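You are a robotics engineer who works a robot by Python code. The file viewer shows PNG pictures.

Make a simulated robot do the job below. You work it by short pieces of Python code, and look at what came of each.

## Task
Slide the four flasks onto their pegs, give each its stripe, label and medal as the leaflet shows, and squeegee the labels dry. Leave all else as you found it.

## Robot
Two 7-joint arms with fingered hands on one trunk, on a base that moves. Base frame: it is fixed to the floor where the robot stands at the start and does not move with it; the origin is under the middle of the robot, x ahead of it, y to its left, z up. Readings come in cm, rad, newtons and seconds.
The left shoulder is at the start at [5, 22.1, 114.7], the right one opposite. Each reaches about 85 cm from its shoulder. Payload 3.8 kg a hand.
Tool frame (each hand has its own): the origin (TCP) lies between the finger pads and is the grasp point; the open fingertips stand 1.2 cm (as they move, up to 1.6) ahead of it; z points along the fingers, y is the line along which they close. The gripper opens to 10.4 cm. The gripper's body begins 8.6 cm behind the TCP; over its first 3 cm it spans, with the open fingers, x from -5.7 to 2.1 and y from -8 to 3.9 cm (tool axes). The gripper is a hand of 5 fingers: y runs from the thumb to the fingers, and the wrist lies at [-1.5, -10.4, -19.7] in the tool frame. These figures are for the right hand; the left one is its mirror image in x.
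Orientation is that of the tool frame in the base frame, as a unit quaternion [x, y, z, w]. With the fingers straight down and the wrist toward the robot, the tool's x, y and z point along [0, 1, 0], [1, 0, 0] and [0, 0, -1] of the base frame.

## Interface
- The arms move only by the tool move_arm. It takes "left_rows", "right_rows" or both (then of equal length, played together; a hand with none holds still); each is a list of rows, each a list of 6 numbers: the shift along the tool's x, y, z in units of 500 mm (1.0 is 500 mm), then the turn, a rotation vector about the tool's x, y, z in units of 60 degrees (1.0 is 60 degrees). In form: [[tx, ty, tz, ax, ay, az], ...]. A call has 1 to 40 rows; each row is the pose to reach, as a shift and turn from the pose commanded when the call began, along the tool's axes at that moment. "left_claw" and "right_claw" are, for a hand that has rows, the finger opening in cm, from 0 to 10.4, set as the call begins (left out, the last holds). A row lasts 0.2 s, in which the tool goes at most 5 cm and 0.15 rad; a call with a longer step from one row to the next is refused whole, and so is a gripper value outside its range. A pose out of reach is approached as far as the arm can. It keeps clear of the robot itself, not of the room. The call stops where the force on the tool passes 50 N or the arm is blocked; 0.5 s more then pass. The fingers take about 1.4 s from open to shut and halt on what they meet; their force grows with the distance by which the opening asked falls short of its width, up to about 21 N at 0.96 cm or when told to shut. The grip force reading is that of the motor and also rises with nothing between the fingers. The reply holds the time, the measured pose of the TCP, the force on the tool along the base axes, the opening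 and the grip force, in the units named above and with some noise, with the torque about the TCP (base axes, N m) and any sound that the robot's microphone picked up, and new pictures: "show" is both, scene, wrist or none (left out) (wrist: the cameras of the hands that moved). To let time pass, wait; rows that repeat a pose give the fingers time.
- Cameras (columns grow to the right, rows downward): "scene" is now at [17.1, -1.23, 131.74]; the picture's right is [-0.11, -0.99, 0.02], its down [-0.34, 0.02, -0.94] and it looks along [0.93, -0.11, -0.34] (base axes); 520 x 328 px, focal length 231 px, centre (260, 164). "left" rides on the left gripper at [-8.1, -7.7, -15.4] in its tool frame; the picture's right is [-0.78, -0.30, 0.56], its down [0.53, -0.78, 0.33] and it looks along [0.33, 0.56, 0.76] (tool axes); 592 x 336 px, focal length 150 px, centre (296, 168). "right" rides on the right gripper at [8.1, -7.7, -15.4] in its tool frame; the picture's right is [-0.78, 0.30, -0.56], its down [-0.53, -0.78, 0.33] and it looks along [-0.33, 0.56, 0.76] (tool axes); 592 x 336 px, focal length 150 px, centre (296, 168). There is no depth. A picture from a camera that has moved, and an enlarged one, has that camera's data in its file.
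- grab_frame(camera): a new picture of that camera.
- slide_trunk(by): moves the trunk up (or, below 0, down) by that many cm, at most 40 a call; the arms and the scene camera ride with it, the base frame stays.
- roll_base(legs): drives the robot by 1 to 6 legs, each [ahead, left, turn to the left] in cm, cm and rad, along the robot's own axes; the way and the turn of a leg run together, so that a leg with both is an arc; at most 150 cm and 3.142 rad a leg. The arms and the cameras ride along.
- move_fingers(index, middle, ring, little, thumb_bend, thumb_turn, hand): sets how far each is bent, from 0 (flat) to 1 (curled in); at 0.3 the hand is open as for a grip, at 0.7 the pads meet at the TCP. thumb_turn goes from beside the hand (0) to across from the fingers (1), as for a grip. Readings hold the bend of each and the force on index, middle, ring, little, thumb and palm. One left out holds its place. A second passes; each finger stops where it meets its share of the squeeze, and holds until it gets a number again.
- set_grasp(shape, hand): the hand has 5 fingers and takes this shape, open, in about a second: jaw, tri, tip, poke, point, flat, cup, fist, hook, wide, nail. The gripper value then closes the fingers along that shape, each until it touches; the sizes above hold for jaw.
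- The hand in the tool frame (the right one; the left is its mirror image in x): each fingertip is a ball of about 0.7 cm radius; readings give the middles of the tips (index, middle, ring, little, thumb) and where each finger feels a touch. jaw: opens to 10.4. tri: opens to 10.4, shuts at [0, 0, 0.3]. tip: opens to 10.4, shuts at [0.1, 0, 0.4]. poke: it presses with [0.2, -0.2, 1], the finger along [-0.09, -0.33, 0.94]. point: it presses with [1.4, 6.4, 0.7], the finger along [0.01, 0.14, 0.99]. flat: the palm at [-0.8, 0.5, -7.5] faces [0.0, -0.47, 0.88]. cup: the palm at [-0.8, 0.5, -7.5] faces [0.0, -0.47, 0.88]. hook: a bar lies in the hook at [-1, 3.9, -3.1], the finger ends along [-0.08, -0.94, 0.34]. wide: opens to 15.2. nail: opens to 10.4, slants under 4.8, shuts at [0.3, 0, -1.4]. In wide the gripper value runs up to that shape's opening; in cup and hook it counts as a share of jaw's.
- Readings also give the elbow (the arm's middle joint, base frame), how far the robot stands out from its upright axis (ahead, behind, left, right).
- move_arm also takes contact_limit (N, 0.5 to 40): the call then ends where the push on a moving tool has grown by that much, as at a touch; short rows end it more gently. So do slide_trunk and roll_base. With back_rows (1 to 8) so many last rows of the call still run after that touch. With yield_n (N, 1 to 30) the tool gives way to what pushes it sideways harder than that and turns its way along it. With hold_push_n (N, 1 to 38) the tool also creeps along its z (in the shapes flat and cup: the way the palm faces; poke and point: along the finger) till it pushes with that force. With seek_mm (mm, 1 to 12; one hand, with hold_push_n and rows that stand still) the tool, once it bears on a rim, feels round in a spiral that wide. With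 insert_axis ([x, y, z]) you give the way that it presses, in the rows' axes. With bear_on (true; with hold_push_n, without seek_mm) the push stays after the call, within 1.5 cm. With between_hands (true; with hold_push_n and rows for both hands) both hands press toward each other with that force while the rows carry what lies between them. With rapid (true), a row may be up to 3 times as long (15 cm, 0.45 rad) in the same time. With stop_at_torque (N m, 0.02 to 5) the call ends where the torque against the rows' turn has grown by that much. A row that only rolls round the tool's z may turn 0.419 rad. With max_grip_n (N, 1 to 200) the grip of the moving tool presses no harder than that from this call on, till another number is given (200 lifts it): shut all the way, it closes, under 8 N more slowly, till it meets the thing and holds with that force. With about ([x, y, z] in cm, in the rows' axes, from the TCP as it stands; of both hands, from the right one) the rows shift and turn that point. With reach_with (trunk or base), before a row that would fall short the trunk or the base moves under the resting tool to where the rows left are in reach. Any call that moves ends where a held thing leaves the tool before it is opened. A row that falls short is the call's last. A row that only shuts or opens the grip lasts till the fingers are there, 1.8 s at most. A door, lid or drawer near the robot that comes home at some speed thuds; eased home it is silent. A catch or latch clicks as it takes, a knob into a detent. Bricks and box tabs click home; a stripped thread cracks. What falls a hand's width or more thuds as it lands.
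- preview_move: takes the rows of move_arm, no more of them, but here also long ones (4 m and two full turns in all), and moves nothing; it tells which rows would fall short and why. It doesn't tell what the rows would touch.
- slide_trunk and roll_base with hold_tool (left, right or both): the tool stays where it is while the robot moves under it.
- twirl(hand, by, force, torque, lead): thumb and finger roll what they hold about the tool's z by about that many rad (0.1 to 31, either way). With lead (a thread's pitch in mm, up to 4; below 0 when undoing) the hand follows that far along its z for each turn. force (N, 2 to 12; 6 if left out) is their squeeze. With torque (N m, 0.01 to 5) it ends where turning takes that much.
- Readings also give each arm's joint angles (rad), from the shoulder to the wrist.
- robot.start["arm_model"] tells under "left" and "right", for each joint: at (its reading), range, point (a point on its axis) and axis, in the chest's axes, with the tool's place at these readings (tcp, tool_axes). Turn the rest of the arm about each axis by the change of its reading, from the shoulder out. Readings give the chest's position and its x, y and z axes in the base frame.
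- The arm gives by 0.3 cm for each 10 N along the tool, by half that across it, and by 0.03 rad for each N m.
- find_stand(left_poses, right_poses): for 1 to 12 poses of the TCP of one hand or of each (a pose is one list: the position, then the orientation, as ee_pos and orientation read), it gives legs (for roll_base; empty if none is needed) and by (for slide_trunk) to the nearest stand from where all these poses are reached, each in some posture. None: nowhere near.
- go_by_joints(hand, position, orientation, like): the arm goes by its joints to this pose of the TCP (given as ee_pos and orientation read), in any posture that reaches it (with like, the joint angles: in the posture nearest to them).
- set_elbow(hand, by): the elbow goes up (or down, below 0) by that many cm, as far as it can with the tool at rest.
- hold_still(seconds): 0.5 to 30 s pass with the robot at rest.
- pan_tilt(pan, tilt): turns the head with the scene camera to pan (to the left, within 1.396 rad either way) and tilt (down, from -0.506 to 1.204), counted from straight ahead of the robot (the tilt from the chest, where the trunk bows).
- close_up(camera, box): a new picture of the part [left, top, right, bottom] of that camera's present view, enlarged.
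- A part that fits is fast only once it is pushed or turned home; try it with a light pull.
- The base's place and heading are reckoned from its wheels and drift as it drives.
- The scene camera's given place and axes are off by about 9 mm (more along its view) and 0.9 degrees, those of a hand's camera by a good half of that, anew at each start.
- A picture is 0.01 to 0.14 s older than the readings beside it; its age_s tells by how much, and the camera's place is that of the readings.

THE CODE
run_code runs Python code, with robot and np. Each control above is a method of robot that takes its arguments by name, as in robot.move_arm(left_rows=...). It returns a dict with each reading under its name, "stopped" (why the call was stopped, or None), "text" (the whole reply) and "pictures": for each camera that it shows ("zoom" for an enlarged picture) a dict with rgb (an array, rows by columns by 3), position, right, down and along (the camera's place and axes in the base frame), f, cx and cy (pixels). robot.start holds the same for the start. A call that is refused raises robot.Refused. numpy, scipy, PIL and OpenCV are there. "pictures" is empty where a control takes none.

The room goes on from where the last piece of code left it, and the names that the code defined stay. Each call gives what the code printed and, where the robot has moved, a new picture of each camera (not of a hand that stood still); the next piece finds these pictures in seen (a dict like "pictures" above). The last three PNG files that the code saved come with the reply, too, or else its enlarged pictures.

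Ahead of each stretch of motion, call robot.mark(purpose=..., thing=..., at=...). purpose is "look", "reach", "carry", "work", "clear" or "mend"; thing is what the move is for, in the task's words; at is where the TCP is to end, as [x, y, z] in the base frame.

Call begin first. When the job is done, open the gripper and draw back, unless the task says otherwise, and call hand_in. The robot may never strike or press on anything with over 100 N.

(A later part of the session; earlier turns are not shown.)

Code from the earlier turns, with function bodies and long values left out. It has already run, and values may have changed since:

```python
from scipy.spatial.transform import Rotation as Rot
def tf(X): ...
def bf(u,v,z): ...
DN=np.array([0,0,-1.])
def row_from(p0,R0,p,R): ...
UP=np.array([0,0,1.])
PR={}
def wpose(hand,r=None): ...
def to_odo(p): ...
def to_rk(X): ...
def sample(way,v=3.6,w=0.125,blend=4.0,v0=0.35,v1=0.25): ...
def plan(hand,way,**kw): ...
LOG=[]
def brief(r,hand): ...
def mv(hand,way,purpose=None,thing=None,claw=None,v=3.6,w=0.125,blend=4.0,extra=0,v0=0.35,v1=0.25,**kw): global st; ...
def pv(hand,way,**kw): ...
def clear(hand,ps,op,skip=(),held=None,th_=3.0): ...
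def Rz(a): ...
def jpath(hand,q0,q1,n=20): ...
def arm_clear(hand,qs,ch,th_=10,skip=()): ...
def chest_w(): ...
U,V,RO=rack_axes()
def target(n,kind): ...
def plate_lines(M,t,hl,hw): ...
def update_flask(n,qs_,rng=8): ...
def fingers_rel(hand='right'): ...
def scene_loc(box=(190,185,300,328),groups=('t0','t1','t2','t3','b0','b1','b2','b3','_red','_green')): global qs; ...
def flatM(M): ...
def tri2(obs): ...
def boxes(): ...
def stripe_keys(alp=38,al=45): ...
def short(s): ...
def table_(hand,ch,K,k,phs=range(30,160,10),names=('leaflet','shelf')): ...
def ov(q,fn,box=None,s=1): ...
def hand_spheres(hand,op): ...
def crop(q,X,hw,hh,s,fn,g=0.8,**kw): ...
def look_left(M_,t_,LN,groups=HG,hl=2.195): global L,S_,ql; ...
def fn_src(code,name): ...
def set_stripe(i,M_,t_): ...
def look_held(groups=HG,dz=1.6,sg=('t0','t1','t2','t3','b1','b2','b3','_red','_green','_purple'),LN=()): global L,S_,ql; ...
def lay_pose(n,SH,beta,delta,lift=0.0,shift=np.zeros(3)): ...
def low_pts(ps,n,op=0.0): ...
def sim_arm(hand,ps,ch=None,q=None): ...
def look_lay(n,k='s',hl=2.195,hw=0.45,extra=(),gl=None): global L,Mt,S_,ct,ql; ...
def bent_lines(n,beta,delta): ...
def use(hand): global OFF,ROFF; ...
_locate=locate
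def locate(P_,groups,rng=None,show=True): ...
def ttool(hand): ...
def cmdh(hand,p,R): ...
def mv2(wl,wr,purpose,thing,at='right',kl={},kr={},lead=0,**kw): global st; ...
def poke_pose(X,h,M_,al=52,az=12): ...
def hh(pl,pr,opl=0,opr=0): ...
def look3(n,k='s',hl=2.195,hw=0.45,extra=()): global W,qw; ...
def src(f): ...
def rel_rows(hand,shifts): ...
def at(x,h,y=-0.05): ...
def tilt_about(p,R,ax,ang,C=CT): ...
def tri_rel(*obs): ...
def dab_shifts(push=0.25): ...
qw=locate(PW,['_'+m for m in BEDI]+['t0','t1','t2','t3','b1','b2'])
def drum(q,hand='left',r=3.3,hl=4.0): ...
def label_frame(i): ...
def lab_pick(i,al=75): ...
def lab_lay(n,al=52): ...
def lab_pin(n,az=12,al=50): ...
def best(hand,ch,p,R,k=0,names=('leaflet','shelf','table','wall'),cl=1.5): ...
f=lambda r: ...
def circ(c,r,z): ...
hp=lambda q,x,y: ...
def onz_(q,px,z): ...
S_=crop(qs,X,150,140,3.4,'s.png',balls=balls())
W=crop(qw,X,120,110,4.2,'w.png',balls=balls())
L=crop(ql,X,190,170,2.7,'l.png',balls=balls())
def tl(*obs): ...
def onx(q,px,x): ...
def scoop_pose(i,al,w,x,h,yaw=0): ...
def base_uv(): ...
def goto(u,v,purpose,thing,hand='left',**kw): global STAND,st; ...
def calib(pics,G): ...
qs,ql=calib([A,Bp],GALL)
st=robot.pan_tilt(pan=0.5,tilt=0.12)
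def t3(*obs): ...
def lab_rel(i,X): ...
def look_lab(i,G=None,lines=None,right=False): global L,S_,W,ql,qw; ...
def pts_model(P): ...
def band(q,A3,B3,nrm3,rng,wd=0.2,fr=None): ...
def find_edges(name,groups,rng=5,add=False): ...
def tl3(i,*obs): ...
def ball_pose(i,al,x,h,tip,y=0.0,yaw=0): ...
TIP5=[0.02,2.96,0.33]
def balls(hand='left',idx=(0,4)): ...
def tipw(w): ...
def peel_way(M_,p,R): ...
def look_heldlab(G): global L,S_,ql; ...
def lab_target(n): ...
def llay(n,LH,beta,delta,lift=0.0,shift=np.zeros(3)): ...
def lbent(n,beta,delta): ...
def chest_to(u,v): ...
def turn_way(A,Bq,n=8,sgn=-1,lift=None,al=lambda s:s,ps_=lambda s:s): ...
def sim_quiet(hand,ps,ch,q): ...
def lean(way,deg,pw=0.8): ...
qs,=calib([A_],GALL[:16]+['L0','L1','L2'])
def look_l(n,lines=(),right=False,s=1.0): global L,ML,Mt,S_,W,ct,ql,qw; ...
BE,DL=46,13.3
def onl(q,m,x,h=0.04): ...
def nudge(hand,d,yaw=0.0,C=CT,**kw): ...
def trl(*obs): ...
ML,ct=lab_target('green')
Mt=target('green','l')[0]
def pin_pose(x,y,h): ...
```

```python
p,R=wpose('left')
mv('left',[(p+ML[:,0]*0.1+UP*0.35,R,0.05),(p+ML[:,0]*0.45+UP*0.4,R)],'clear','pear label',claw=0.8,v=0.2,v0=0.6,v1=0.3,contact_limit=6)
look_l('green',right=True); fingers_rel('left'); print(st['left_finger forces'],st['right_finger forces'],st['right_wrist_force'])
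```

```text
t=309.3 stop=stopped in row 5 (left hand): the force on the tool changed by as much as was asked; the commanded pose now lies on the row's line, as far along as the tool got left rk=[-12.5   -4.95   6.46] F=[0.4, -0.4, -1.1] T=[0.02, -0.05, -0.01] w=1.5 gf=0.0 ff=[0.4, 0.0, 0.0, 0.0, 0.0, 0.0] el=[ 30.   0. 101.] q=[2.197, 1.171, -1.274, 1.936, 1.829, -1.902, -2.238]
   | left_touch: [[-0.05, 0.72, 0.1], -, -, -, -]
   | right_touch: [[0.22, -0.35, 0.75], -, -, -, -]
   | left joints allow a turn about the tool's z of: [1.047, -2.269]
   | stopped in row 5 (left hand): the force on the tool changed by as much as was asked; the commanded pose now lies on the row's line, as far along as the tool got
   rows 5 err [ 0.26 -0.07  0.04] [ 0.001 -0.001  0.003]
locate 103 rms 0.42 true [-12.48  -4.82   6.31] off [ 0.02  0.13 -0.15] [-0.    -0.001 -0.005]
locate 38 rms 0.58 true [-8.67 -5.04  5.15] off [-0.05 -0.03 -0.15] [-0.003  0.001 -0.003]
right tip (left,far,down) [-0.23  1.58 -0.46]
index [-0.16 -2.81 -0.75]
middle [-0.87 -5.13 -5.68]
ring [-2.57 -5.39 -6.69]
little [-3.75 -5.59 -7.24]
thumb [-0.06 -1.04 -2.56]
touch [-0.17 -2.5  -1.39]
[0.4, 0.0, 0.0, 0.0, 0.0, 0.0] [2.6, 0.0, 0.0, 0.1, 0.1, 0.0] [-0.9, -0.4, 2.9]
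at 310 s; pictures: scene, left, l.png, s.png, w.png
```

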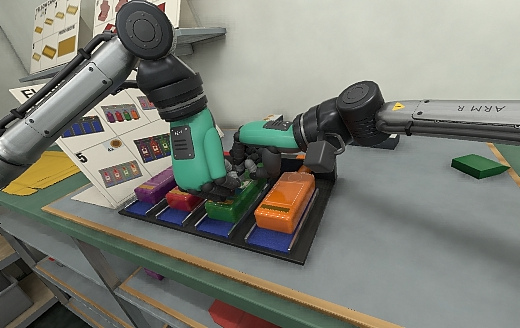

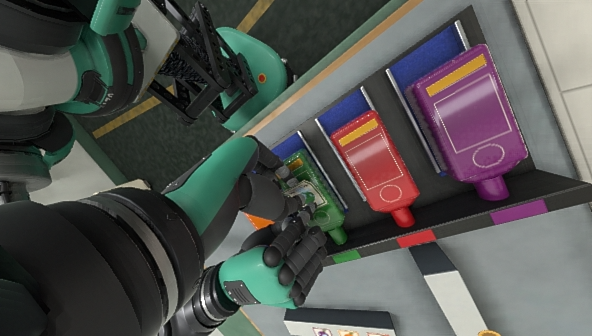

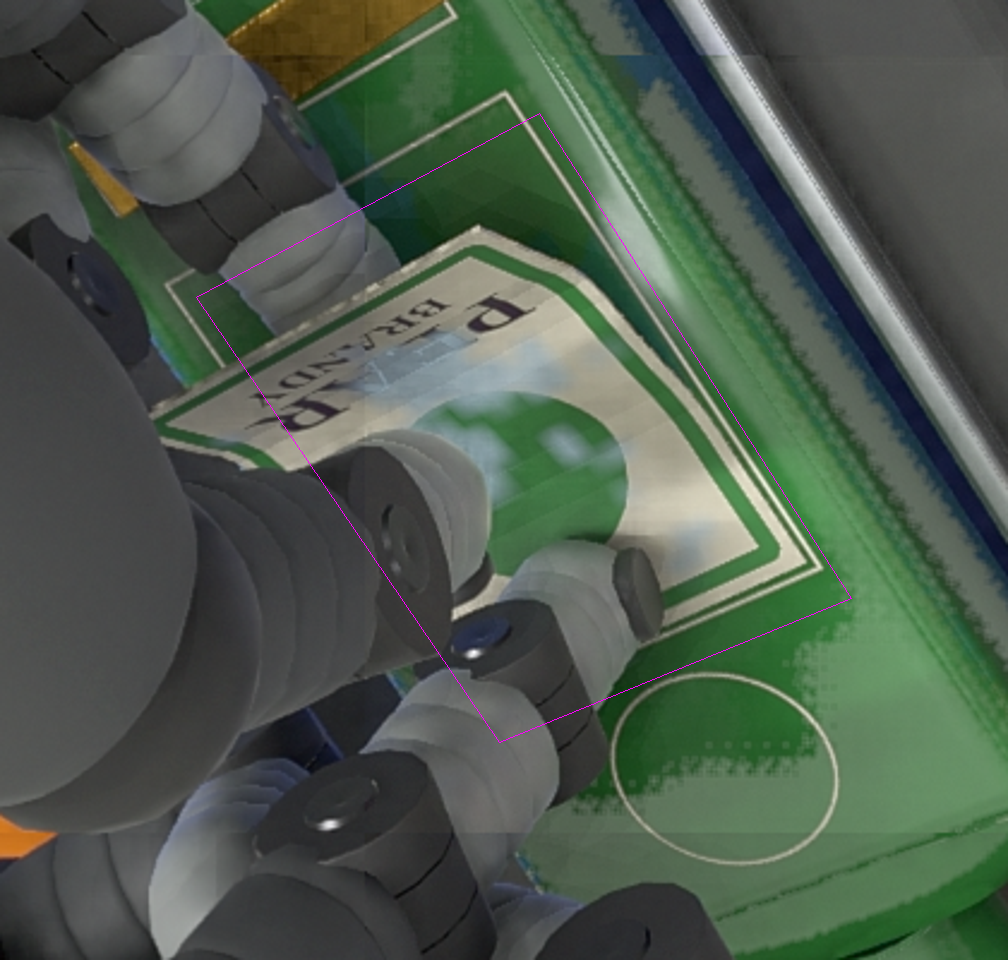

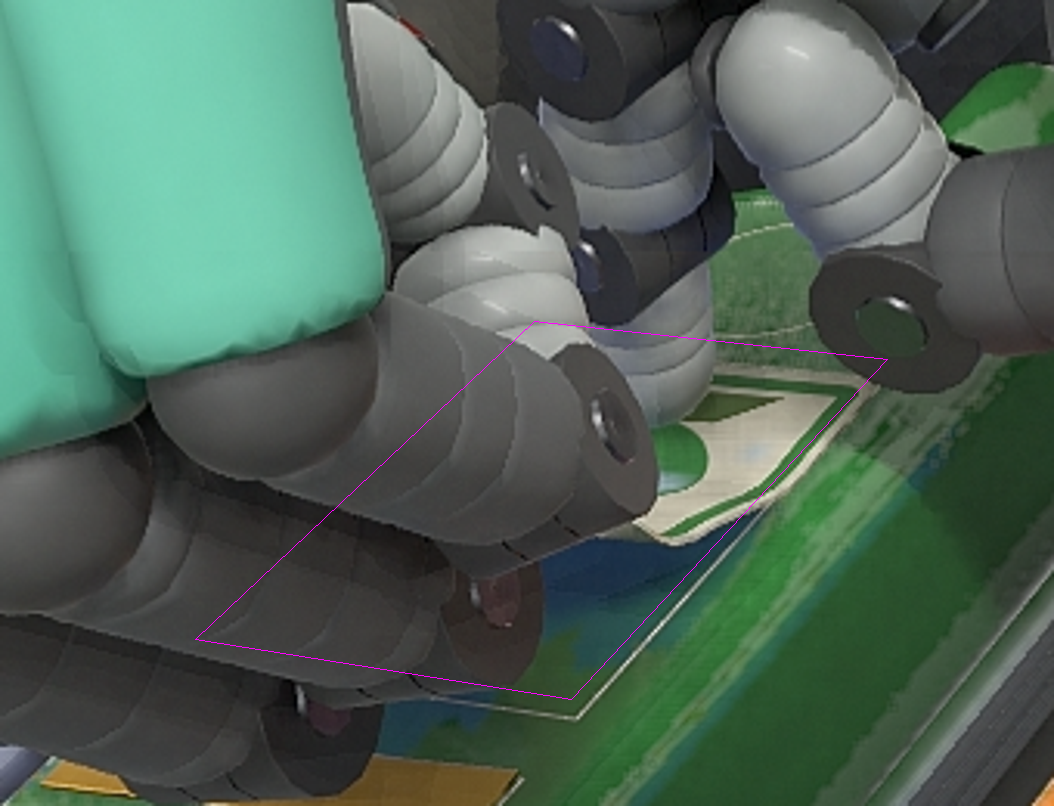

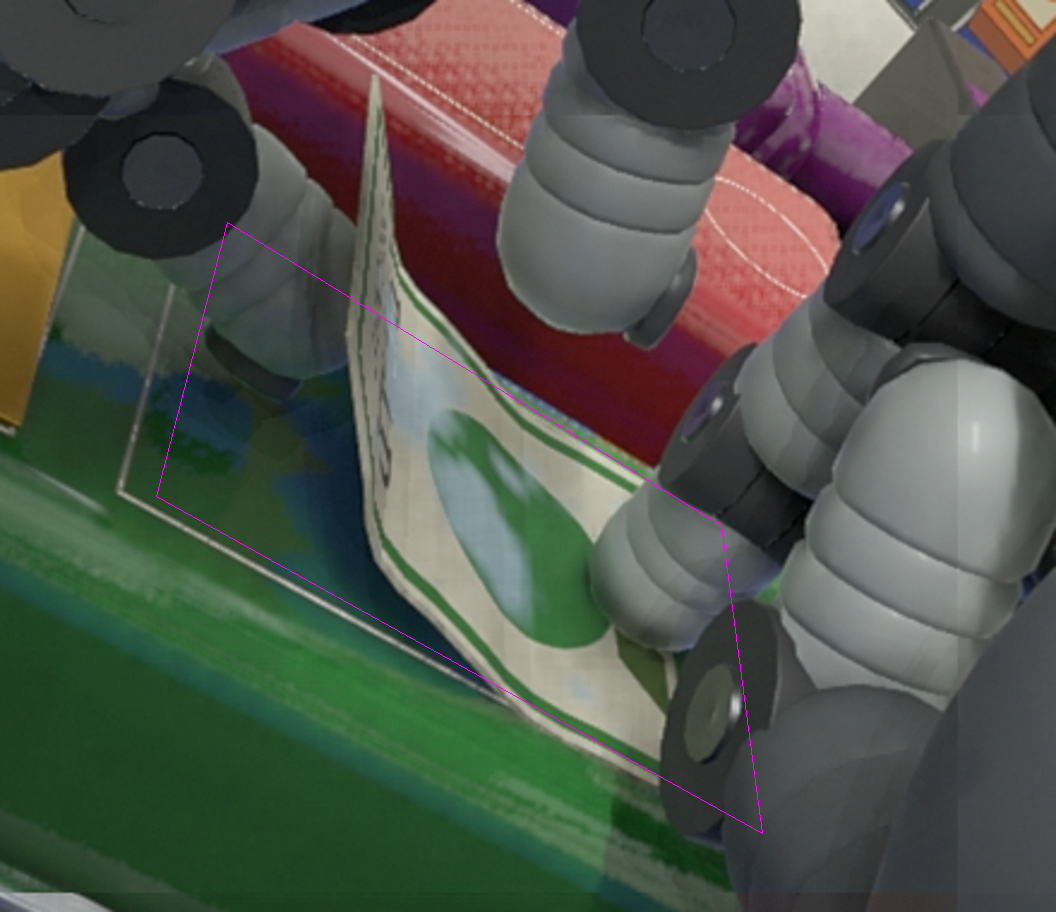

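```python
PR['ly.green.a']-=0.4; PR['ly.green.b']-=0.15
update_flask('green',[ql,qs,qw],rng=10); ML,ct=lab_target('green'); Mt=target('green','l')[0]
print('free',onl(ql,L,(803,565)),'held left',trl((ql,L,(478,225)),(qw,W,(375,72))),'held right',trl((ql,L,(150,408)),(qw,W,(348,330))),'hinge L',trl((ql,L,(583,272)),(qw,W,(402,270))))
p,R=ttool('left'); print('ball',((p+R@np.array(st['left_fingertips'][0])-ct)@ML).round(2),'touch',((p+R@np.array(st['left_touch'][0])-ct)@ML).round(2)); print(st['text'])
```

```text
green 56 rms 0.5 [-10.367  -4.824  -0.005] -> [-10.32   -4.81    0.008]
free [-2.72  1.98 -0.04] held left [ 2.37  1.99 -2.14] held right [ 2.26 -1.87 -1.96] hinge L [ 1.08  1.98 -0.64]
ball [ 2.46  0.02 -0.75] touch [ 2.14 -0.   -1.39]
clock: 309.3
left_ee_pos: [59.8, -0.47, 94.41]
left_orientation: [0.783, -0.503, 0.227, -0.288]
left_wrist_force: [0.4, -0.4, -1.1]
left_wrist_torque: [0.02, -0.05, -0.01]
left_grip_width: 1.5
left_gripper_force: 0.0
left_shape: tip
left_bend: [0.65, 0.94, 0.96, 0.97, 0.66, 1.0]
left_finger forces: [0.4, 0.0, 0.0, 0.0, 0.0, 0.0]
left_fingertips: [[-0.13, 1.38, 0.35], [0.76, -0.22, -4.83], [2.51, -0.56, -5.73], [3.71, -0.68, -6.27], [0.01, -1.15, 0.24]]
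left_touch: [[-0.05, 0.72, 0.1], -, -, -, -]
left_joint angles: [2.197, 1.171, -1.274, 1.936, 1.829, -1.902, -2.238]
left_elbow: [27.89, 9.93, 100.93]
right_ee_pos: [63.48, 0.77, 93.25]
right_orientation: [-0.16, 0.939, 0.3, -0.05]
right_wrist_force: [-0.9, -0.4, 2.9]
right_wrist_torque: [0.0, 0.0, 0.02]
right_grip_width: 0.01
right_gripper_force: 0.0
right_shape: poke
right_bend: [0.72, 0.93, 0.95, 0.96, 1.0, 1.0]
right_finger forces: [2.6, 0.0, 0.0, 0.1, 0.1, 0.0]
right_fingertips: [[0.19, -0.09, 0.35], [-0.89, -0.38, -4.69], [-2.49, -0.69, -5.47], [-3.65, -0.79, -6.12], [0.63, -0.27, -4.11]]
right_touch: [[0.22, -0.35, 0.75], -, -, -, -]
right_joint angles: [2.217, 0.017, -1.759, 1.15, -0.213, 0.529, 2.012]
right_elbow: [63.98, -49.71, 103.83]
left joints allow a turn about the tool's z of: [1.047, -2.269]
trunk travel left (down, up): [-7.4, 38.2]
robot x, y, heading: [20.43, -43.84, 0.329]
stands out: [62.1, 36.6, 55.1, 34.5]
chest position: [27.36, -41.53, 98.26]
chest axes: [[0.8781, 0.3032, -0.3702], [-0.3264, 0.9452, 0.0], [0.35, 0.1208, 0.9289]]
head pan, tilt: [0.499, 0.122]
stopped in row 5 (left hand): the force on the tool changed by as much as was asked; the commanded pose now lies on the row's line, as far along as the tool got
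at 310 s; pictures: none, as the robot has not moved
```

```python
pr,Rr=wpose('right'); p,R=wpose('left')
mv('right',[(pr+DN*0.4,Rr)],'mend','pear label',v=0.3,v0=1,v1=0.6)
pr,Rr=wpose('right')
mv2([(p+ML[:,0]*0.6+UP*0.1,R)],[(pr+Mt[:,1]*0.45,Rr)],'mend','pear label',at='left',kl=dict(v=0.15,v0=1,v1=1),kr=dict(v=0.12,v0=1,v1=1))
look_l('green',right=True); fingers_rel('left'); print(st['left_finger forces'],st['right_finger forces'],st['right_wrist_force'])
```

```text
t=310.3 stop=None right rk=[-8.67 -5.    5.16] F=[-0.4, -2.1, 7.2] T=[0.0, 0.02, -0.02] w=0.01 gf=0.0 ff=[6.6, 0.0, 0.0, 0.0, 0.1, 0.0] el=[ 44. -68. 104.] q=[2.211, 0.017, -1.758, 1.148, -0.213, 0.529, 2.007]
   | left_touch: [[0.05, 0.4, 0.47], -, -, -, -]
   | right_touch: [[0.26, -0.18, 0.72], -, -, -, -]
   | right joints allow a turn about the tool's z of: [1.047, -0.698]
   rows 2 err [-0.05  0.01  0.25] [ 0.002 -0.001 -0.003]
t=311.8 stop=None left rk=[-13.22  -4.93   6.58] F=[0.0, 0.7, -0.5] T=[0.02, 0.01, 0.0] w=0.89 gf=0.1 ff=[0.0, 0.0, 0.0, 0.1, 0.1, 0.0] el=[ 29.  -0. 101.] q=[2.199, 1.187, -1.265, 1.962, 1.841, -1.908, -2.225]
   | right_touch: [[0.28, -0.21, 0.69], -, -, -, -]
   | left joints allow a turn about the tool's z of: [1.047, -2.269]
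   | right joints allow a turn about the tool's z of: [1.047, -0.524]
t=311.8 stop=None right rk=[-8.2  -5.13  4.93] F=[-1.3, 0.4, 6.2] T=[-0.01, 0.04, 0.03] w=0.01 gf=0.0 ff=[7.0, 0.1, 0.0, 0.1, 0.0, 0.0] el=[ 44. -68. 104.] q=[2.204, 0.009, -1.756, 1.124, -0.213, 0.545, 2.0]
   | right_touch: [[0.28, -0.21, 0.69], -, -, -, -]
   | left joints allow a turn about the tool's z of: [1.047, -2.269]
   | right joints allow a turn about the tool's z of: [1.047, -0.524]
locate 110 rms 0.44 true [-13.25  -4.8    6.39] off [-0.02  0.12 -0.19] [ 0.001 -0.001 -0.001]
locate 49 rms 0.4 true [-8.24 -5.04  5.01] off [-0.04  0.09  0.09] [-0.003 -0.001 -0.001]
right tip (left,far,down) [ 0.04  2.35 -0.43]
index [-0.01 -3.   -0.98]
middle [-0.66 -5.39 -5.74]
ring [-2.23 -5.64 -6.81]
little [-3.35 -5.97 -7.42]
thumb [ 0.11 -1.45 -2.65]
[0.0, 0.0, 0.0, 0.1, 0.1, 0.0] [7.0, 0.1, 0.0, 0.1, 0.0, 0.0] [-1.3, 0.4, 6.2]
at 312 s; pictures: scene, right, left, l.png, s.png, w.png
```

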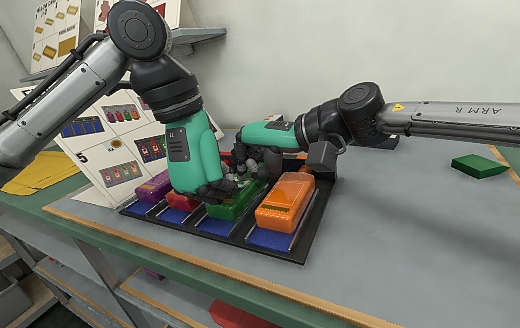

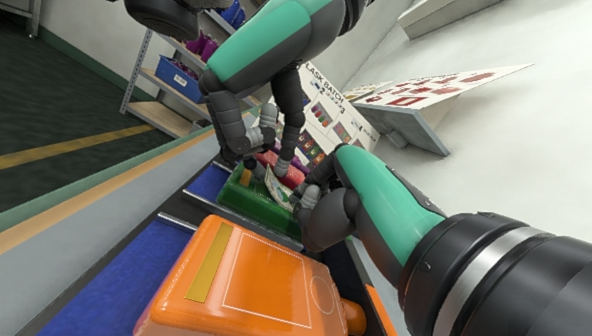

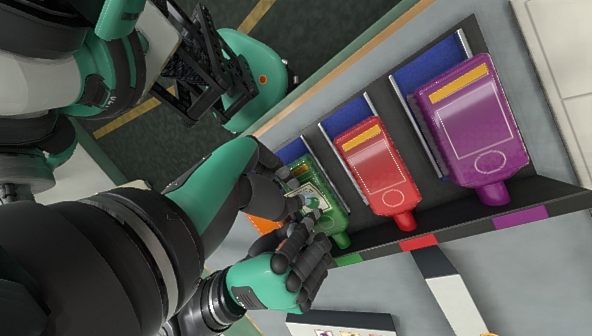

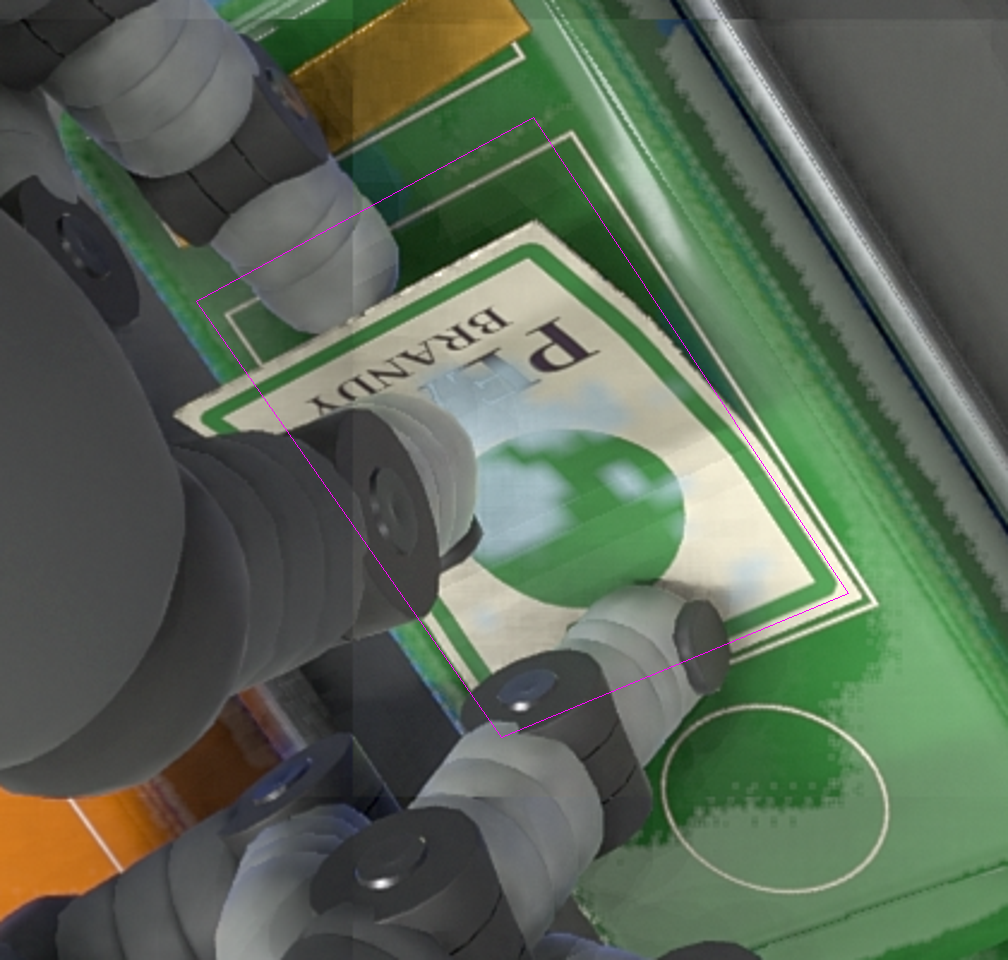

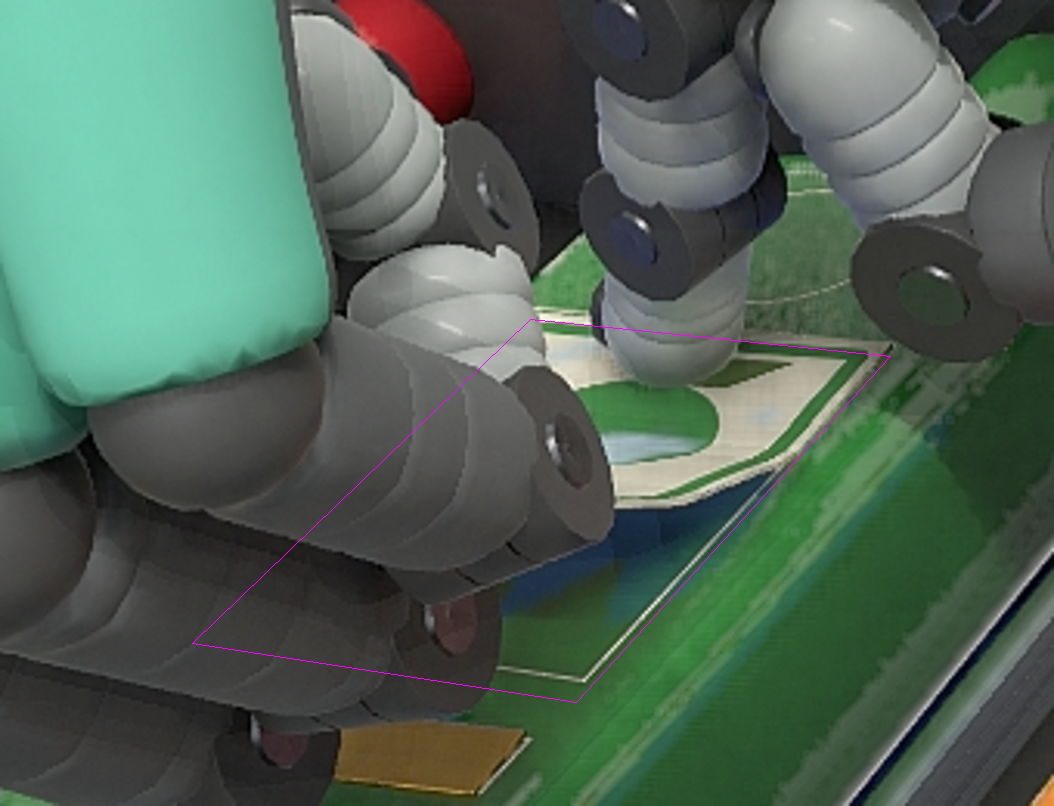

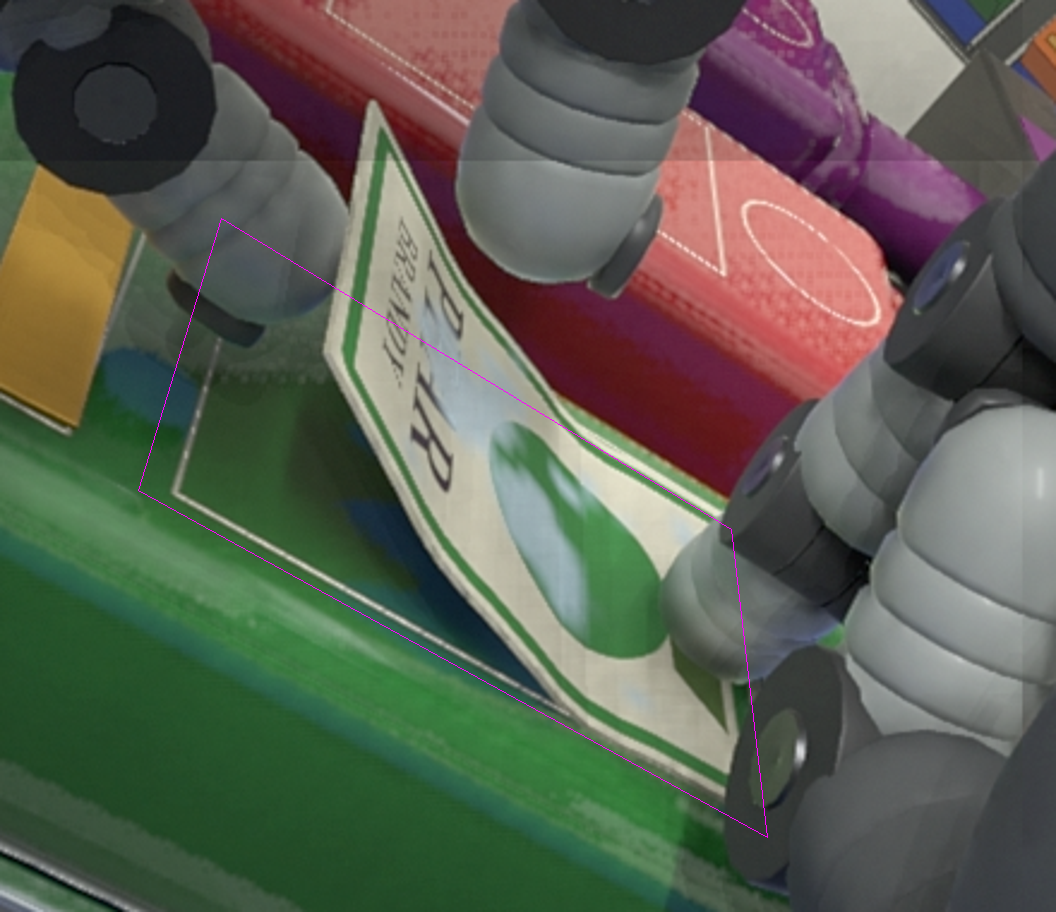

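```python
PR['ly.green.a']=-9.95; PR['ly.green.b']=-4.65; update_flask('green',[ql,qs,qw],rng=10); ML,ct=lab_target('green'); Mt=target('green','l')[0]
def leave_plan(i,stand,al=74.5):
    """left: out from under the label, half turn, to 3 cm over label i as it will lie after the base has rolled to stand"""
    p,R=wpose('left'); u0,v0=base_uv(); Hn=ball_pose(i,al,0.9,3.6,TIP5); Hn=(Hn[0]-U*(stand[0]-u0)-V*(stand[1]-v0),Hn[1])
    A=(p+ML[:,0]*1.5+UP*3.2,R)
    tw=turn_way(A,Hn,sgn=1,lift=lambda s:2.0*np.sin(np.pi*s),al=lambda s:(s-0.2)/0.8)
    return [(p+ML[:,0]*1.2+UP*0.2,R,0.4),(*A,1.2)]+lean(tw,14,1.0)
def dab_plan(lead=6,park=None):
    pr,Rr=wpose('right'); pt,Rt=ttool('right'); x0=((pt+Rt@np.array(st['right_fingertips'][0])-ct)@Mt)
    at=lambda y,h,x=0.0:pr+Mt[:,0]*(x-x0[0])+Mt[:,1]*(y-x0[1])+UP*h
    P=[pr]*lead+[pr+UP*0.7,at(0.9,1.2),at(0.1,1.0),at(0.05,0.25),at(0.05,0),at(0.05,0),at(0.05,0.7),at(-0.9,1.1),at(-1.9,0.9),at(-1.95,0.25),at(-1.95,0),at(-1.85,0),at(-1.7,0),at(-1.7,0.7)]
    ps=[(a,Rr) for a in P]; ps+=sample([ps[-1],(P[-1]+UP*3.5-V*4,Rr,3),(park,Rr)],v=3.4,v0=0.5); return ps
PSTAND={2:(16.7,-52.5),1:(17.2,-49.5),0:(17.5,-45.5)}
wl=leave_plan(2,PSTAND[2]); pl,rl=plan('left',wl,v=3,w=0.14,v0=0.15)
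prs=dab_plan(8,bf(58,-48,98.5)); print(len(pl),len(prs))
print([hh(pl[min(i,len(pl)-1)],prs[min(i,len(prs)-1)],4.5)[0] for i in range(max(len(pl),len(prs)))])
Q,m,E=sim_quiet('left',pl,chest_w(),np.array(st['left_joint angles'])); print(m.round(2),E,Q[-1].round(2)); clear('left',pl[2:],4.5); arm_clear('left',Q,chest_w(),6)
qq=sim_arm('right',prs); print(qq[::3,5].round(2)); print([to_rk(a).round(1).tolist() for a,b in pl[:8]])
```

```text
green 53 rms 0.56 [-9.95  -4.65   0.008] -> [-10.086  -4.634  -0.001]
25 33
[1.37, 1.88, 1.27, 0.32, -0.44, -0.78, -1.2, -2.2, -3.33, -4.19, -3.71, -2.85, -1.1, 0.77, 1.88, 3.75, 5.1, 5.79, 6.16, 6.68, 7.57, 8.29, 8.91, 9.48, 10.32, 10.4, 9.53, 8.97, 9.07, 9.78, 10.72, 11.4, 11.87]
[0.68 0.44 1.15 0.16 0.98 0.04 0.79] 0.32312690089749646 [ 2.27  0.04 -1.41  0.19  1.48 -1.54 -0.04]
clearance {'green': (2.4, 0, [-0.1, 2.9, 0.4])}
arm clearance {}
end q [ 2.36  0.81 -1.78  1.67 -0.21  0.81  1.97] min margins [0.61 0.41 0.79 0.84 2.65 1.19 0.92] err 0.0
arm clearance {}
[0.54 0.54 0.54 0.51 0.47 0.45 0.41 0.42 0.49 0.6  0.76]
[[-14.1, -4.9, 6.7], [-14.6, -4.9, 8.3], [-14.1, -5.2, 9.9], [-13.0, -5.8, 10.1], [-11.8, -6.4, 10.3], [-10.6, -7.0, 10.4], [-9.4, -7.6, 10.6], [-8.2, -8.2, 10.7]]
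at 312 s; pictures: none, as the robot has not moved
```

```python
look_l('green',right=True)
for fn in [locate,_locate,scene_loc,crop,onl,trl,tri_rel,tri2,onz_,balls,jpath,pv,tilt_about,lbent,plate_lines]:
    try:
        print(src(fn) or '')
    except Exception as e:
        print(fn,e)
```

```text
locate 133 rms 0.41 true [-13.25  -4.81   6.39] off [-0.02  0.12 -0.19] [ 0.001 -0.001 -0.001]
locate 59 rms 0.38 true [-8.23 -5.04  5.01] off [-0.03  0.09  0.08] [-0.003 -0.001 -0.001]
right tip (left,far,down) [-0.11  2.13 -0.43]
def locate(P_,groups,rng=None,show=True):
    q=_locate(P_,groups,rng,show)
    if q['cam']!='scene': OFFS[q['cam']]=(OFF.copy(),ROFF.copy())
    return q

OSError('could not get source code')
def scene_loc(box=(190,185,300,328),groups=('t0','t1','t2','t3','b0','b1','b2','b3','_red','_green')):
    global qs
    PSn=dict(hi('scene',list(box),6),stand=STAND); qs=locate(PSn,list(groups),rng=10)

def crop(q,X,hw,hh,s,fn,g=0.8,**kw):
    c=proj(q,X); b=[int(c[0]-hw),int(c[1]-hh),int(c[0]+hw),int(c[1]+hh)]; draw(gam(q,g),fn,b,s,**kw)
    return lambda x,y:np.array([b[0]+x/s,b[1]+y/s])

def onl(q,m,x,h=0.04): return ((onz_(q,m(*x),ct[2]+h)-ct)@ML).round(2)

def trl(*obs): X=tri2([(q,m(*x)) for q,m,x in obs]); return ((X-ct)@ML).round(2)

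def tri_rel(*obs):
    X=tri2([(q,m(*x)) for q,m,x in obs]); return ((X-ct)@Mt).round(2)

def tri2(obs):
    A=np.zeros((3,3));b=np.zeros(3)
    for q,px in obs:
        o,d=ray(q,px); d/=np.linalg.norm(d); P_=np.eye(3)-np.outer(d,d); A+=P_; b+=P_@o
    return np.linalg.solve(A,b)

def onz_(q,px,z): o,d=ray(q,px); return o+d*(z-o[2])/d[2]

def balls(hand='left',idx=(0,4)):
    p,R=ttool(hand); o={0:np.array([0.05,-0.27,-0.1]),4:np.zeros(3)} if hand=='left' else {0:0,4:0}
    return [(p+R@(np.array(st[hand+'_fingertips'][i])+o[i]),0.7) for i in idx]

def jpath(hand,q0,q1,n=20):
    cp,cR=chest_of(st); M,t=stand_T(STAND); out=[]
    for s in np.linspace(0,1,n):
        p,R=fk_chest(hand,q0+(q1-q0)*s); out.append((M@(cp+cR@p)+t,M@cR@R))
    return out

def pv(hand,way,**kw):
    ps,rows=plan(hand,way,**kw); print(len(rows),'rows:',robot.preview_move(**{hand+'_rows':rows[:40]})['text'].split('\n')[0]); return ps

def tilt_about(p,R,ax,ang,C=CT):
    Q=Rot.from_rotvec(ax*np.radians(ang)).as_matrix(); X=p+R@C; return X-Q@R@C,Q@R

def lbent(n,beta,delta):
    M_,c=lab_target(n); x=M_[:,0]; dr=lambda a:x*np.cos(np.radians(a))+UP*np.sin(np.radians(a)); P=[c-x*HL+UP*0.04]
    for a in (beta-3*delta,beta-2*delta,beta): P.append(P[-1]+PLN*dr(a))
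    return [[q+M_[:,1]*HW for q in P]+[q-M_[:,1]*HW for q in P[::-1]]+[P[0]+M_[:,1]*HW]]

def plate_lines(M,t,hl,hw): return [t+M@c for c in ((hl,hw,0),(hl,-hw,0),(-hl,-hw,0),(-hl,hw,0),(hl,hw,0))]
at 312 s; pictures: l.png, s.png, w.png
```

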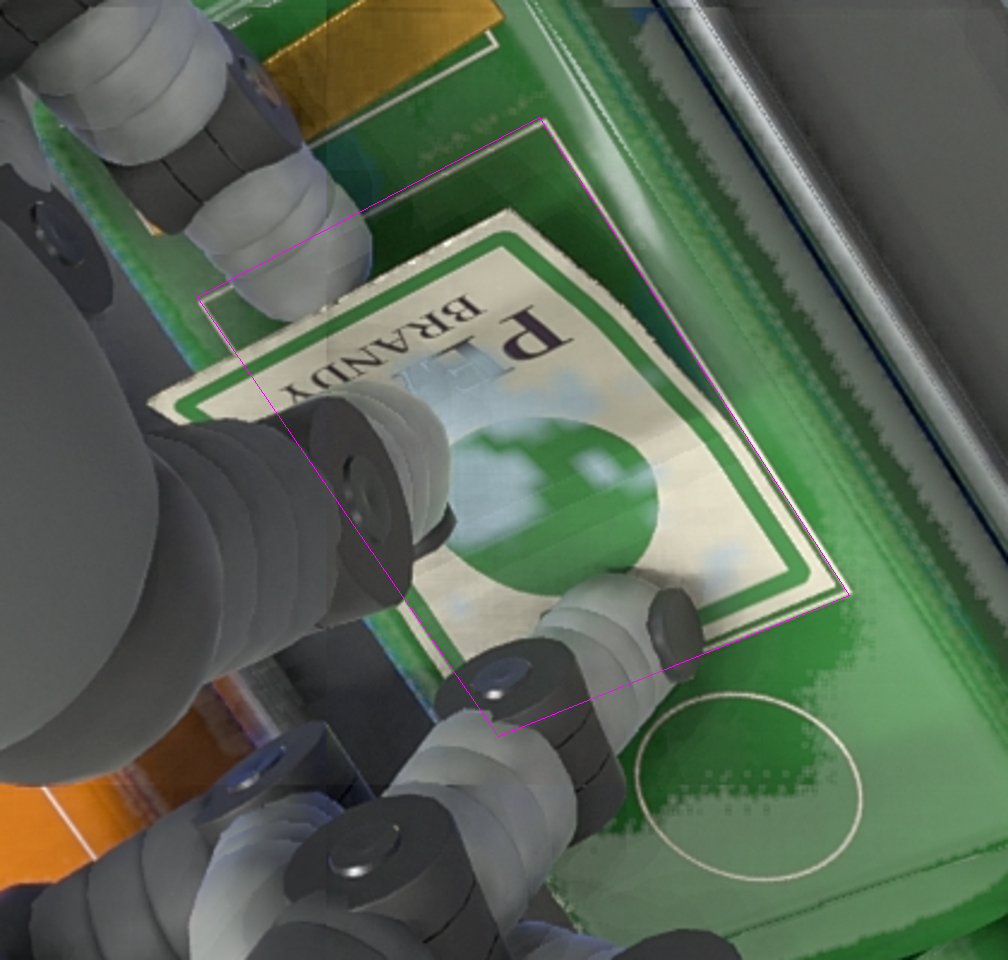

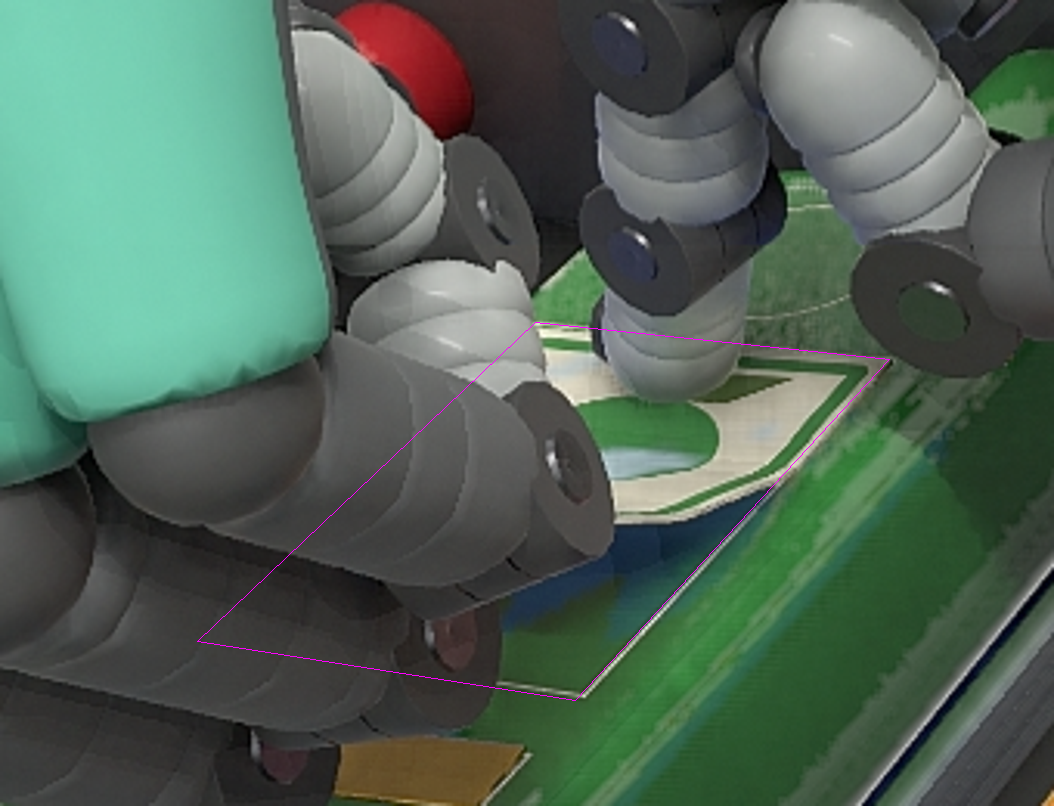

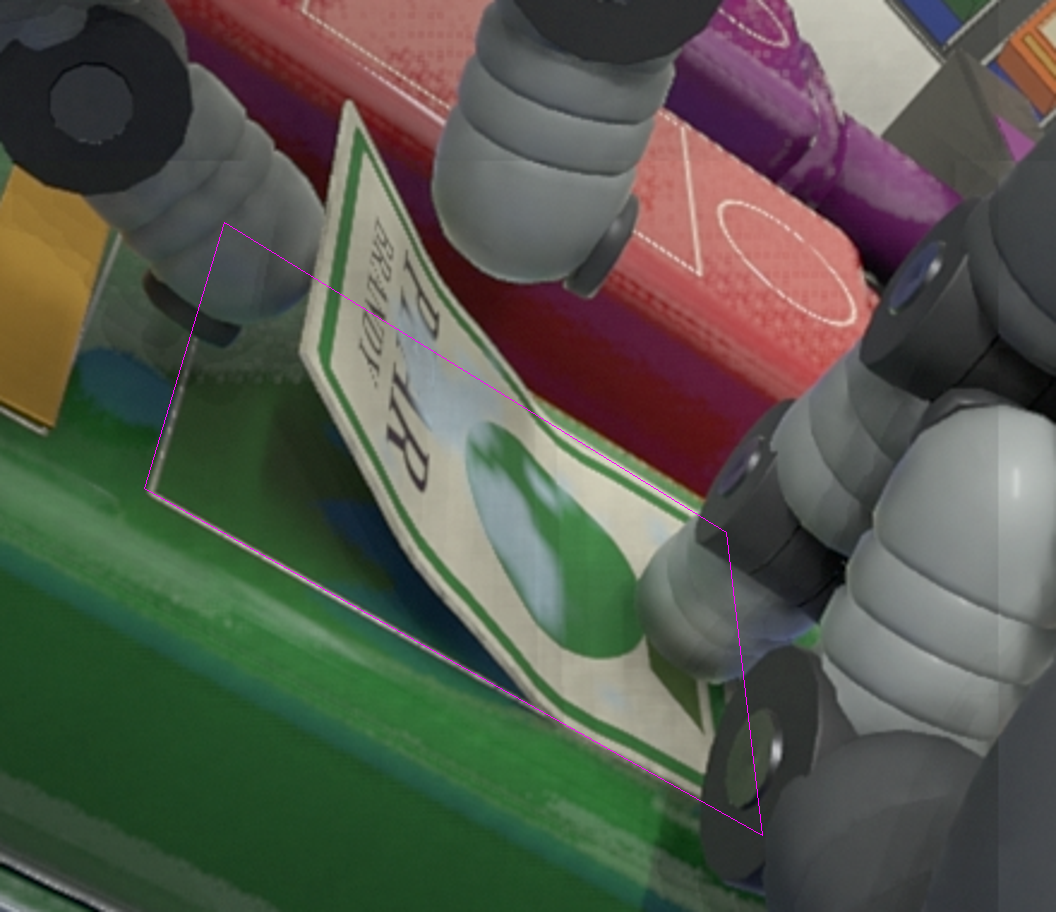

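```python
update_flask('green',[ql,qs,qw],6)
for i in range(4): print(i,tf(label_frame(i)[1]).round(2),np.degrees(np.arctan2(label_frame(i)[0][1,0],label_frame(i)[0][0,0])-0.348).round(1))
u0,v0=base_uv(); print(u0,v0,PSTAND)
Hn=ball_pose(2,74.5,0.9,3.6,TIP5); Hn=(Hn[0]-U*(PSTAND[2][0]-u0)-V*(PSTAND[2][1]-v0),Hn[1]); print('Hn',to_rk(Hn[0]).round(1),tf(Hn[0]).round(1))
print('left',tf(wpose('left')[0]).round(1),'right',tf(wpose('right')[0]).round(1))
for n,(M,c,hs) in boxes().items(): print(n,tf(c).round(1),np.round(hs,1))
```

```text
green 54 rms 0.45 [-10.086  -4.634  -0.001] -> [-10.084  -4.634  -0.002]
0 [ 92.52 -25.65  91.05] -12.4
1 [ 91.28 -31.31  91.05] -12.4
2 [ 90.03 -36.97  91.05] -12.4
3 [ 88.78 -42.62  91.05] -12.4
4.27614532020076 -48.66336706446122 {2: (16.7, -52.5), 1: (17.2, -49.5), 0: (17.5, -45.5)}
Hn [ 10.4 -17.6   7.9] [ 78.6 -33.5  95.9]
left [ 55.  -20.8  94.6] right [ 60.  -21.   92.9]
table [ 72.3 -15.9  86. ] [30.5 90.   2. ]
wall [107.3 -15.9 118. ] [  5. 200.  80.]
rackwall [ 69.1 -15.9  90.6] [ 0.8 19.7  2.6]
beds [ 58.5 -15.9  88.9] [ 9.8 19.7  0.9]
labels [ 89.9 -34.   89.6] [ 3.7 12.   1.6]
stripes [86.7 -9.8 90.6] [12.2  2.9  2.6]
green [ 58.7 -20.5  90.8] [1.6 2.8 6.5]
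greenneck [ 66.7 -20.5  90.8] [1.  1.  1.6]
orange [ 58.8 -30.   90.8] [1.6 2.8 6.5]
orangeneck [ 66.8 -30.   90.8] [1.  1.  1.6]
purple [58.8 -1.6 90.8] [1.6 2.8 6.5]
purpleneck [66.8 -1.7 90.8] [1.  1.  1.6]
red [ 58.8 -11.   90.8] [1.6 2.8 6.5]
redneck [ 66.8 -11.   90.8] [1.  1.  1.6]
leaflet [ 69.3  14.6 101.3] [20.   0.6 16. ]
shelf [ 92.   44.3 135. ] [10.  40.  15.5]
at 312 s; pictures: none, as the robot has not moved
```

```python
def leave_plan(i,stand,al=74.5,back=6.0,up=5.0,pw=2.5,side=0.0):
    p,R=wpose('left'); u0,v0=base_uv(); Hn=ball_pose(i,al,0.9,up,TIP5); Hn=(Hn[0]-U*(stand[0]-u0+back)-V*(stand[1]-v0),Hn[1])
    A=(p+ML[:,0]*2.2+UP*3.5,R)
    tw=turn_way(A,Hn,sgn=1,lift=lambda s:2.5*np.sin(np.pi*s),al=lambda s:(s-0.2)/0.8,ps_=lambda s:s**pw)
    return [(p+ML[:,0]*1.2+UP*0.2,R,0.4),(*A,1.2)]+lean(tw,14,1.0)
for pw in (2,3,4):
    wl=leave_plan(2,PSTAND[2],pw=pw); pl_,rl=plan('left',wl,v=3.2,w=0.135,v0=0.25)
    pr_=dab_plan(5,park=bf(58,-48,98.5)); n=max(len(pl_),len(pr_)); 
    print(pw,len(pl_),len(pr_),[hh(pl_[min(i,len(pl_)-1)],pr_[min(i,len(pr_)-1)],min(0.9+i*1.4,5) if i<3 else 5)[0] for i in range(n)])
    Q=sim_arm('left',pl_); clear('left',pl_[4:],5)
Q=sim_arm('right',pr_)
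```

```text
2 25 30 [3.2, 3.04, 2.77, 2.61, 2.9, 2.74, 1.65, 0.35, -1.28, -2.09, -2.73, -2.43, -2.6, -3.11, -1.85, -1.4, -2.15, -1.78, -0.26, 0.82, 1.59, 2.76, 4.27, 5.14, 5.18, 5.43, 6.46, 7.72, 8.82, 9.53]
end q [ 2.29  0.44 -1.45  0.97  1.55 -1.61  0.33] min margins [0.63 0.84 1.12 0.51 0.96 0.04 0.8 ] err 0.0
arm clearance {}
clearance {}
3 25 30 [3.2, 3.04, 2.86, 2.81, 3.23, 3.34, 2.52, 1.44, 0.26, -0.42, -1.09, -1.98, -2.34, -3.2, -2.08, -2.51, -1.97, -1.54, -2.38, -1.62, -0.2, 1.91, 3.88, 4.98, 5.18, 5.43, 6.46, 7.72, 8.82, 9.53]
end q [ 2.29  0.44 -1.46  0.97  1.56 -1.6   0.33] min margins [0.62 0.84 1.11 0.5  0.96 0.04 0.8 ] err 0.0
arm clearance {}
clearance {}
4 26 30 [3.19, 3.04, 2.85, 2.8, 3.22, 3.41, 2.66, 1.91, 0.92, 0.33, -0.55, -1.13, -1.81, -2.22, -2.16, -1.8, -1.7, -2.8, -1.44, -2.16, -2.14, 0.09, 2.26, 3.97, 4.54, 5.43, 6.46, 7.72, 8.82, 9.53]
end q [ 2.29  0.44 -1.46  0.97  1.56 -1.6   0.33] min margins [0.62 0.84 1.1  0.5  0.96 0.03 0.79] err 0.0
arm clearance {}
clearance {'rackwall': (3.0, 18, [-0.6, 3.2, 0.4])}
end q [ 2.36  0.81 -1.78  1.67 -0.21  0.81  1.97] min margins [0.61 0.41 0.79 0.84 2.65 1.19 0.92] err 0.0
arm clearance {}
at 312 s; pictures: none, as the robot has not moved
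```

```python
def dab_plan(lead=5,x=0.0):
    pr,Rr=wpose('right'); pt,Rt=ttool('right'); x0=((pt+Rt@np.array(st['right_fingertips'][0])-ct)@Mt)
    at=lambda y,h:pr+Mt[:,0]*(x-x0[0])+Mt[:,1]*(y-x0[1])+UP*h
    P=[pr]*lead+[pr+UP*0.7,at(0.9,1.2),at(0.15,1.0),at(0.05,0.25),at(0.05,0),at(0.05,0),at(0.05,0),at(0.05,0.7),at(-0.9,1.1),at(-1.9,0.9),at(-2.0,0.25),at(-2.0,0),at(-1.93,0),at(-1.8,0),at(-1.72,0),at(-1.72,0.7),at(-1.72,1.6)]
    return [(a,Rr) for a in P]
def out_plan():
    p,R=wpose('left')
    return [(p+ML[:,0]*1.2+UP*0.2,R,0.4),(p+ML[:,0]*2.6+UP*1.6,R,1.0),(p+ML[:,0]*4.5+UP*4.0+V*1.0,R)]
pl_,rl=plan('left',out_plan(),v=1.6,v0=0.4); pr_=dab_plan(5); n=max(len(pl_),len(pr_))
print(len(pl_),len(pr_),[hh(pl_[min(i,len(pl_)-1)],pr_[min(i,len(pr_)-1)],0.9)[0] for i in range(n)])
Q=sim_arm('left',pl_); clear('left',pl_,0.9)
def run2(pl_,pr_,purpose,thing,at='right',**kw):
    global st
    rows={}
    for hd_,ps_ in (('left',pl_),('right',pr_)):
        p0,R0_=wpose(hd_); rows[hd_]=[[float(x) for x in row_from(p0,R0_,p,R)] for p,R in ps_]
    n=max(len(r) for r in rows.values()); assert n<=40,n
    for r in rows.values(): r+=[r[-1]]*(n-len(r))
    robot.mark(purpose=purpose,thing=thing,at=[float(x) for x in to_odo((pr_ if at=='right' else pl_)[-1][0]).round(1)])
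    st=robot.move_arm(left_rows=rows['left'],right_rows=rows['right'],**kw); LOG.append(st); brief(st,'left'); brief(st,'right')
```

```text
6 22 [2.94, 3.71, 4.62, 5.28, 5.77, 6.17, 5.08, 4.36, 4.16, 4.14, 4.14, 4.14, 4.21, 3.41, 2.52, 2.38, 2.35, 2.41, 2.52, 2.58, 2.68, 2.57]
end q [ 2.3   1.25 -1.22  2.02  1.97 -2.01 -2.18] min margins [0.67 1.32 1.31 0.49 0.89 0.   0.79] err 0.0
arm clearance {}
clearance {'green': (0.5, 0, [-0.1, 1.1, 0.4])}
at 312 s; pictures: none, as the robot has not moved
```

```python
def out_plan(a=10,yaw=0):
    p,R=wpose('left'); Q=lambda s:Rz(np.radians(yaw*s))@Rot.from_rotvec(-V*np.radians(a*s)).as_matrix()@R
    return [(p+ML[:,0]*1.2+UP*0.2,R,0.4),(p+ML[:,0]*2.6+UP*1.6,Q(0.35),1.0),(p+ML[:,0]*4.5+UP*4.0+V*1.0,Q(1))]
for a,yaw in ((10,0),(-10,0),(0,12),(8,10)):
    pl_,rl=plan('left',out_plan(a,yaw),v=1.6,v0=0.4); n=max(len(pl_),len(pr_))
    print(a,yaw,len(pl_),min(hh(pl_[min(i,len(pl_)-1)],pr_[min(i,len(pr_)-1)],0.9)[0] for i in range(n)))
    Q=sim_arm('left',pl_); clear('left',pl_[1:],0.9)
```

```text
10 0 6 2.43
end q [ 2.28  1.35 -1.17  2.16  1.88 -1.89 -2.19] min margins [0.69 1.21 1.31 0.35 0.98 0.1  0.79] err 0.0
arm clearance {}
clearance {'green': (1.3, 0, [-0.1, 1.1, 0.4])}
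-10 0 6 2.3
end q [ 2.65  1.17 -1.67  1.87  2.13 -2.01 -2.23] min margins [0.31 1.36 0.9  0.52 0.74 0.   0.77] err 0.0
arm clearance {}
clearance {'green': (1.3, 0, [-0.1, 1.1, 0.4])}
0 12 6 2.52
end q [ 2.31  1.22 -1.23  2.02  1.95 -2.01 -1.95] min margins [0.66 1.35 1.31 0.49 0.91 0.   0.79] err 0.0
arm clearance {}
clearance {'green': (1.3, 0, [-0.1, 1.1, 0.4])}
8 10 6 2.54
end q [ 2.29  1.29 -1.19  2.14  1.87 -1.93 -1.99] min margins [0.67 1.28 1.31 0.38 0.99 0.07 0.79] err 0.0
arm clearance {}
clearance {'green': (1.3, 0, [-0.1, 1.1, 0.4])}
at 312 s; pictures: none, as the robot has not moved
```

```python
pl_,rl=plan('left',out_plan(10,10),v=1.6,v0=0.4); pr_=dab_plan(5)
run2(pl_,pr_,'work','pear label')
look_l('green',right=True)
```

```text
t=316.7 stop=None left rk=[-17.66  -3.87  10.34] F=[0.2, -0.5, 0.5] T=[-0.01, 0.02, -0.02] w=0.88 gf=0.1 ff=[0.1, 0.0, 0.1, 0.0, 0.1, 0.0] el=[ 25.   1. 101.] q=[2.274, 1.304, -1.168, 2.164, 1.847, -1.916, -1.99]
   | left joints allow a turn about the tool's z of: [0.873, -1.745]
   | right joints allow a turn about the tool's z of: [0.873, -0.873]
t=316.7 stop=None right rk=[-12.1   -4.59   6.36] F=[0.2, -0.6, 0.0] T=[0.03, 0.02, 0.0] w=0.01 gf=0.0 ff=[0.1, 0.1, 0.1, 0.0, 0.0, 0.0] el=[ 43. -70. 106.] q=[2.29, 0.065, -1.778, 1.316, -0.204, 0.428, 2.075]
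   | left joints allow a turn about the tool's z of: [0.873, -1.745]
   | right joints allow a turn about the tool's z of: [0.873, -0.873]
locate 132 rms 0.36 true [-17.61  -3.85  10.26] off [ 0.05  0.01 -0.08] [0.001 0.002 0.   ]
locate 62 rms 0.48 true [-12.13  -4.74   6.27] off [-0.03 -0.15 -0.09] [-0.002 -0.002 -0.004]
right tip (left,far,down) [-0.18 -1.85 -1.6 ]
at 317 s; pictures: scene, right, left, l.png, s.png, w.png
```

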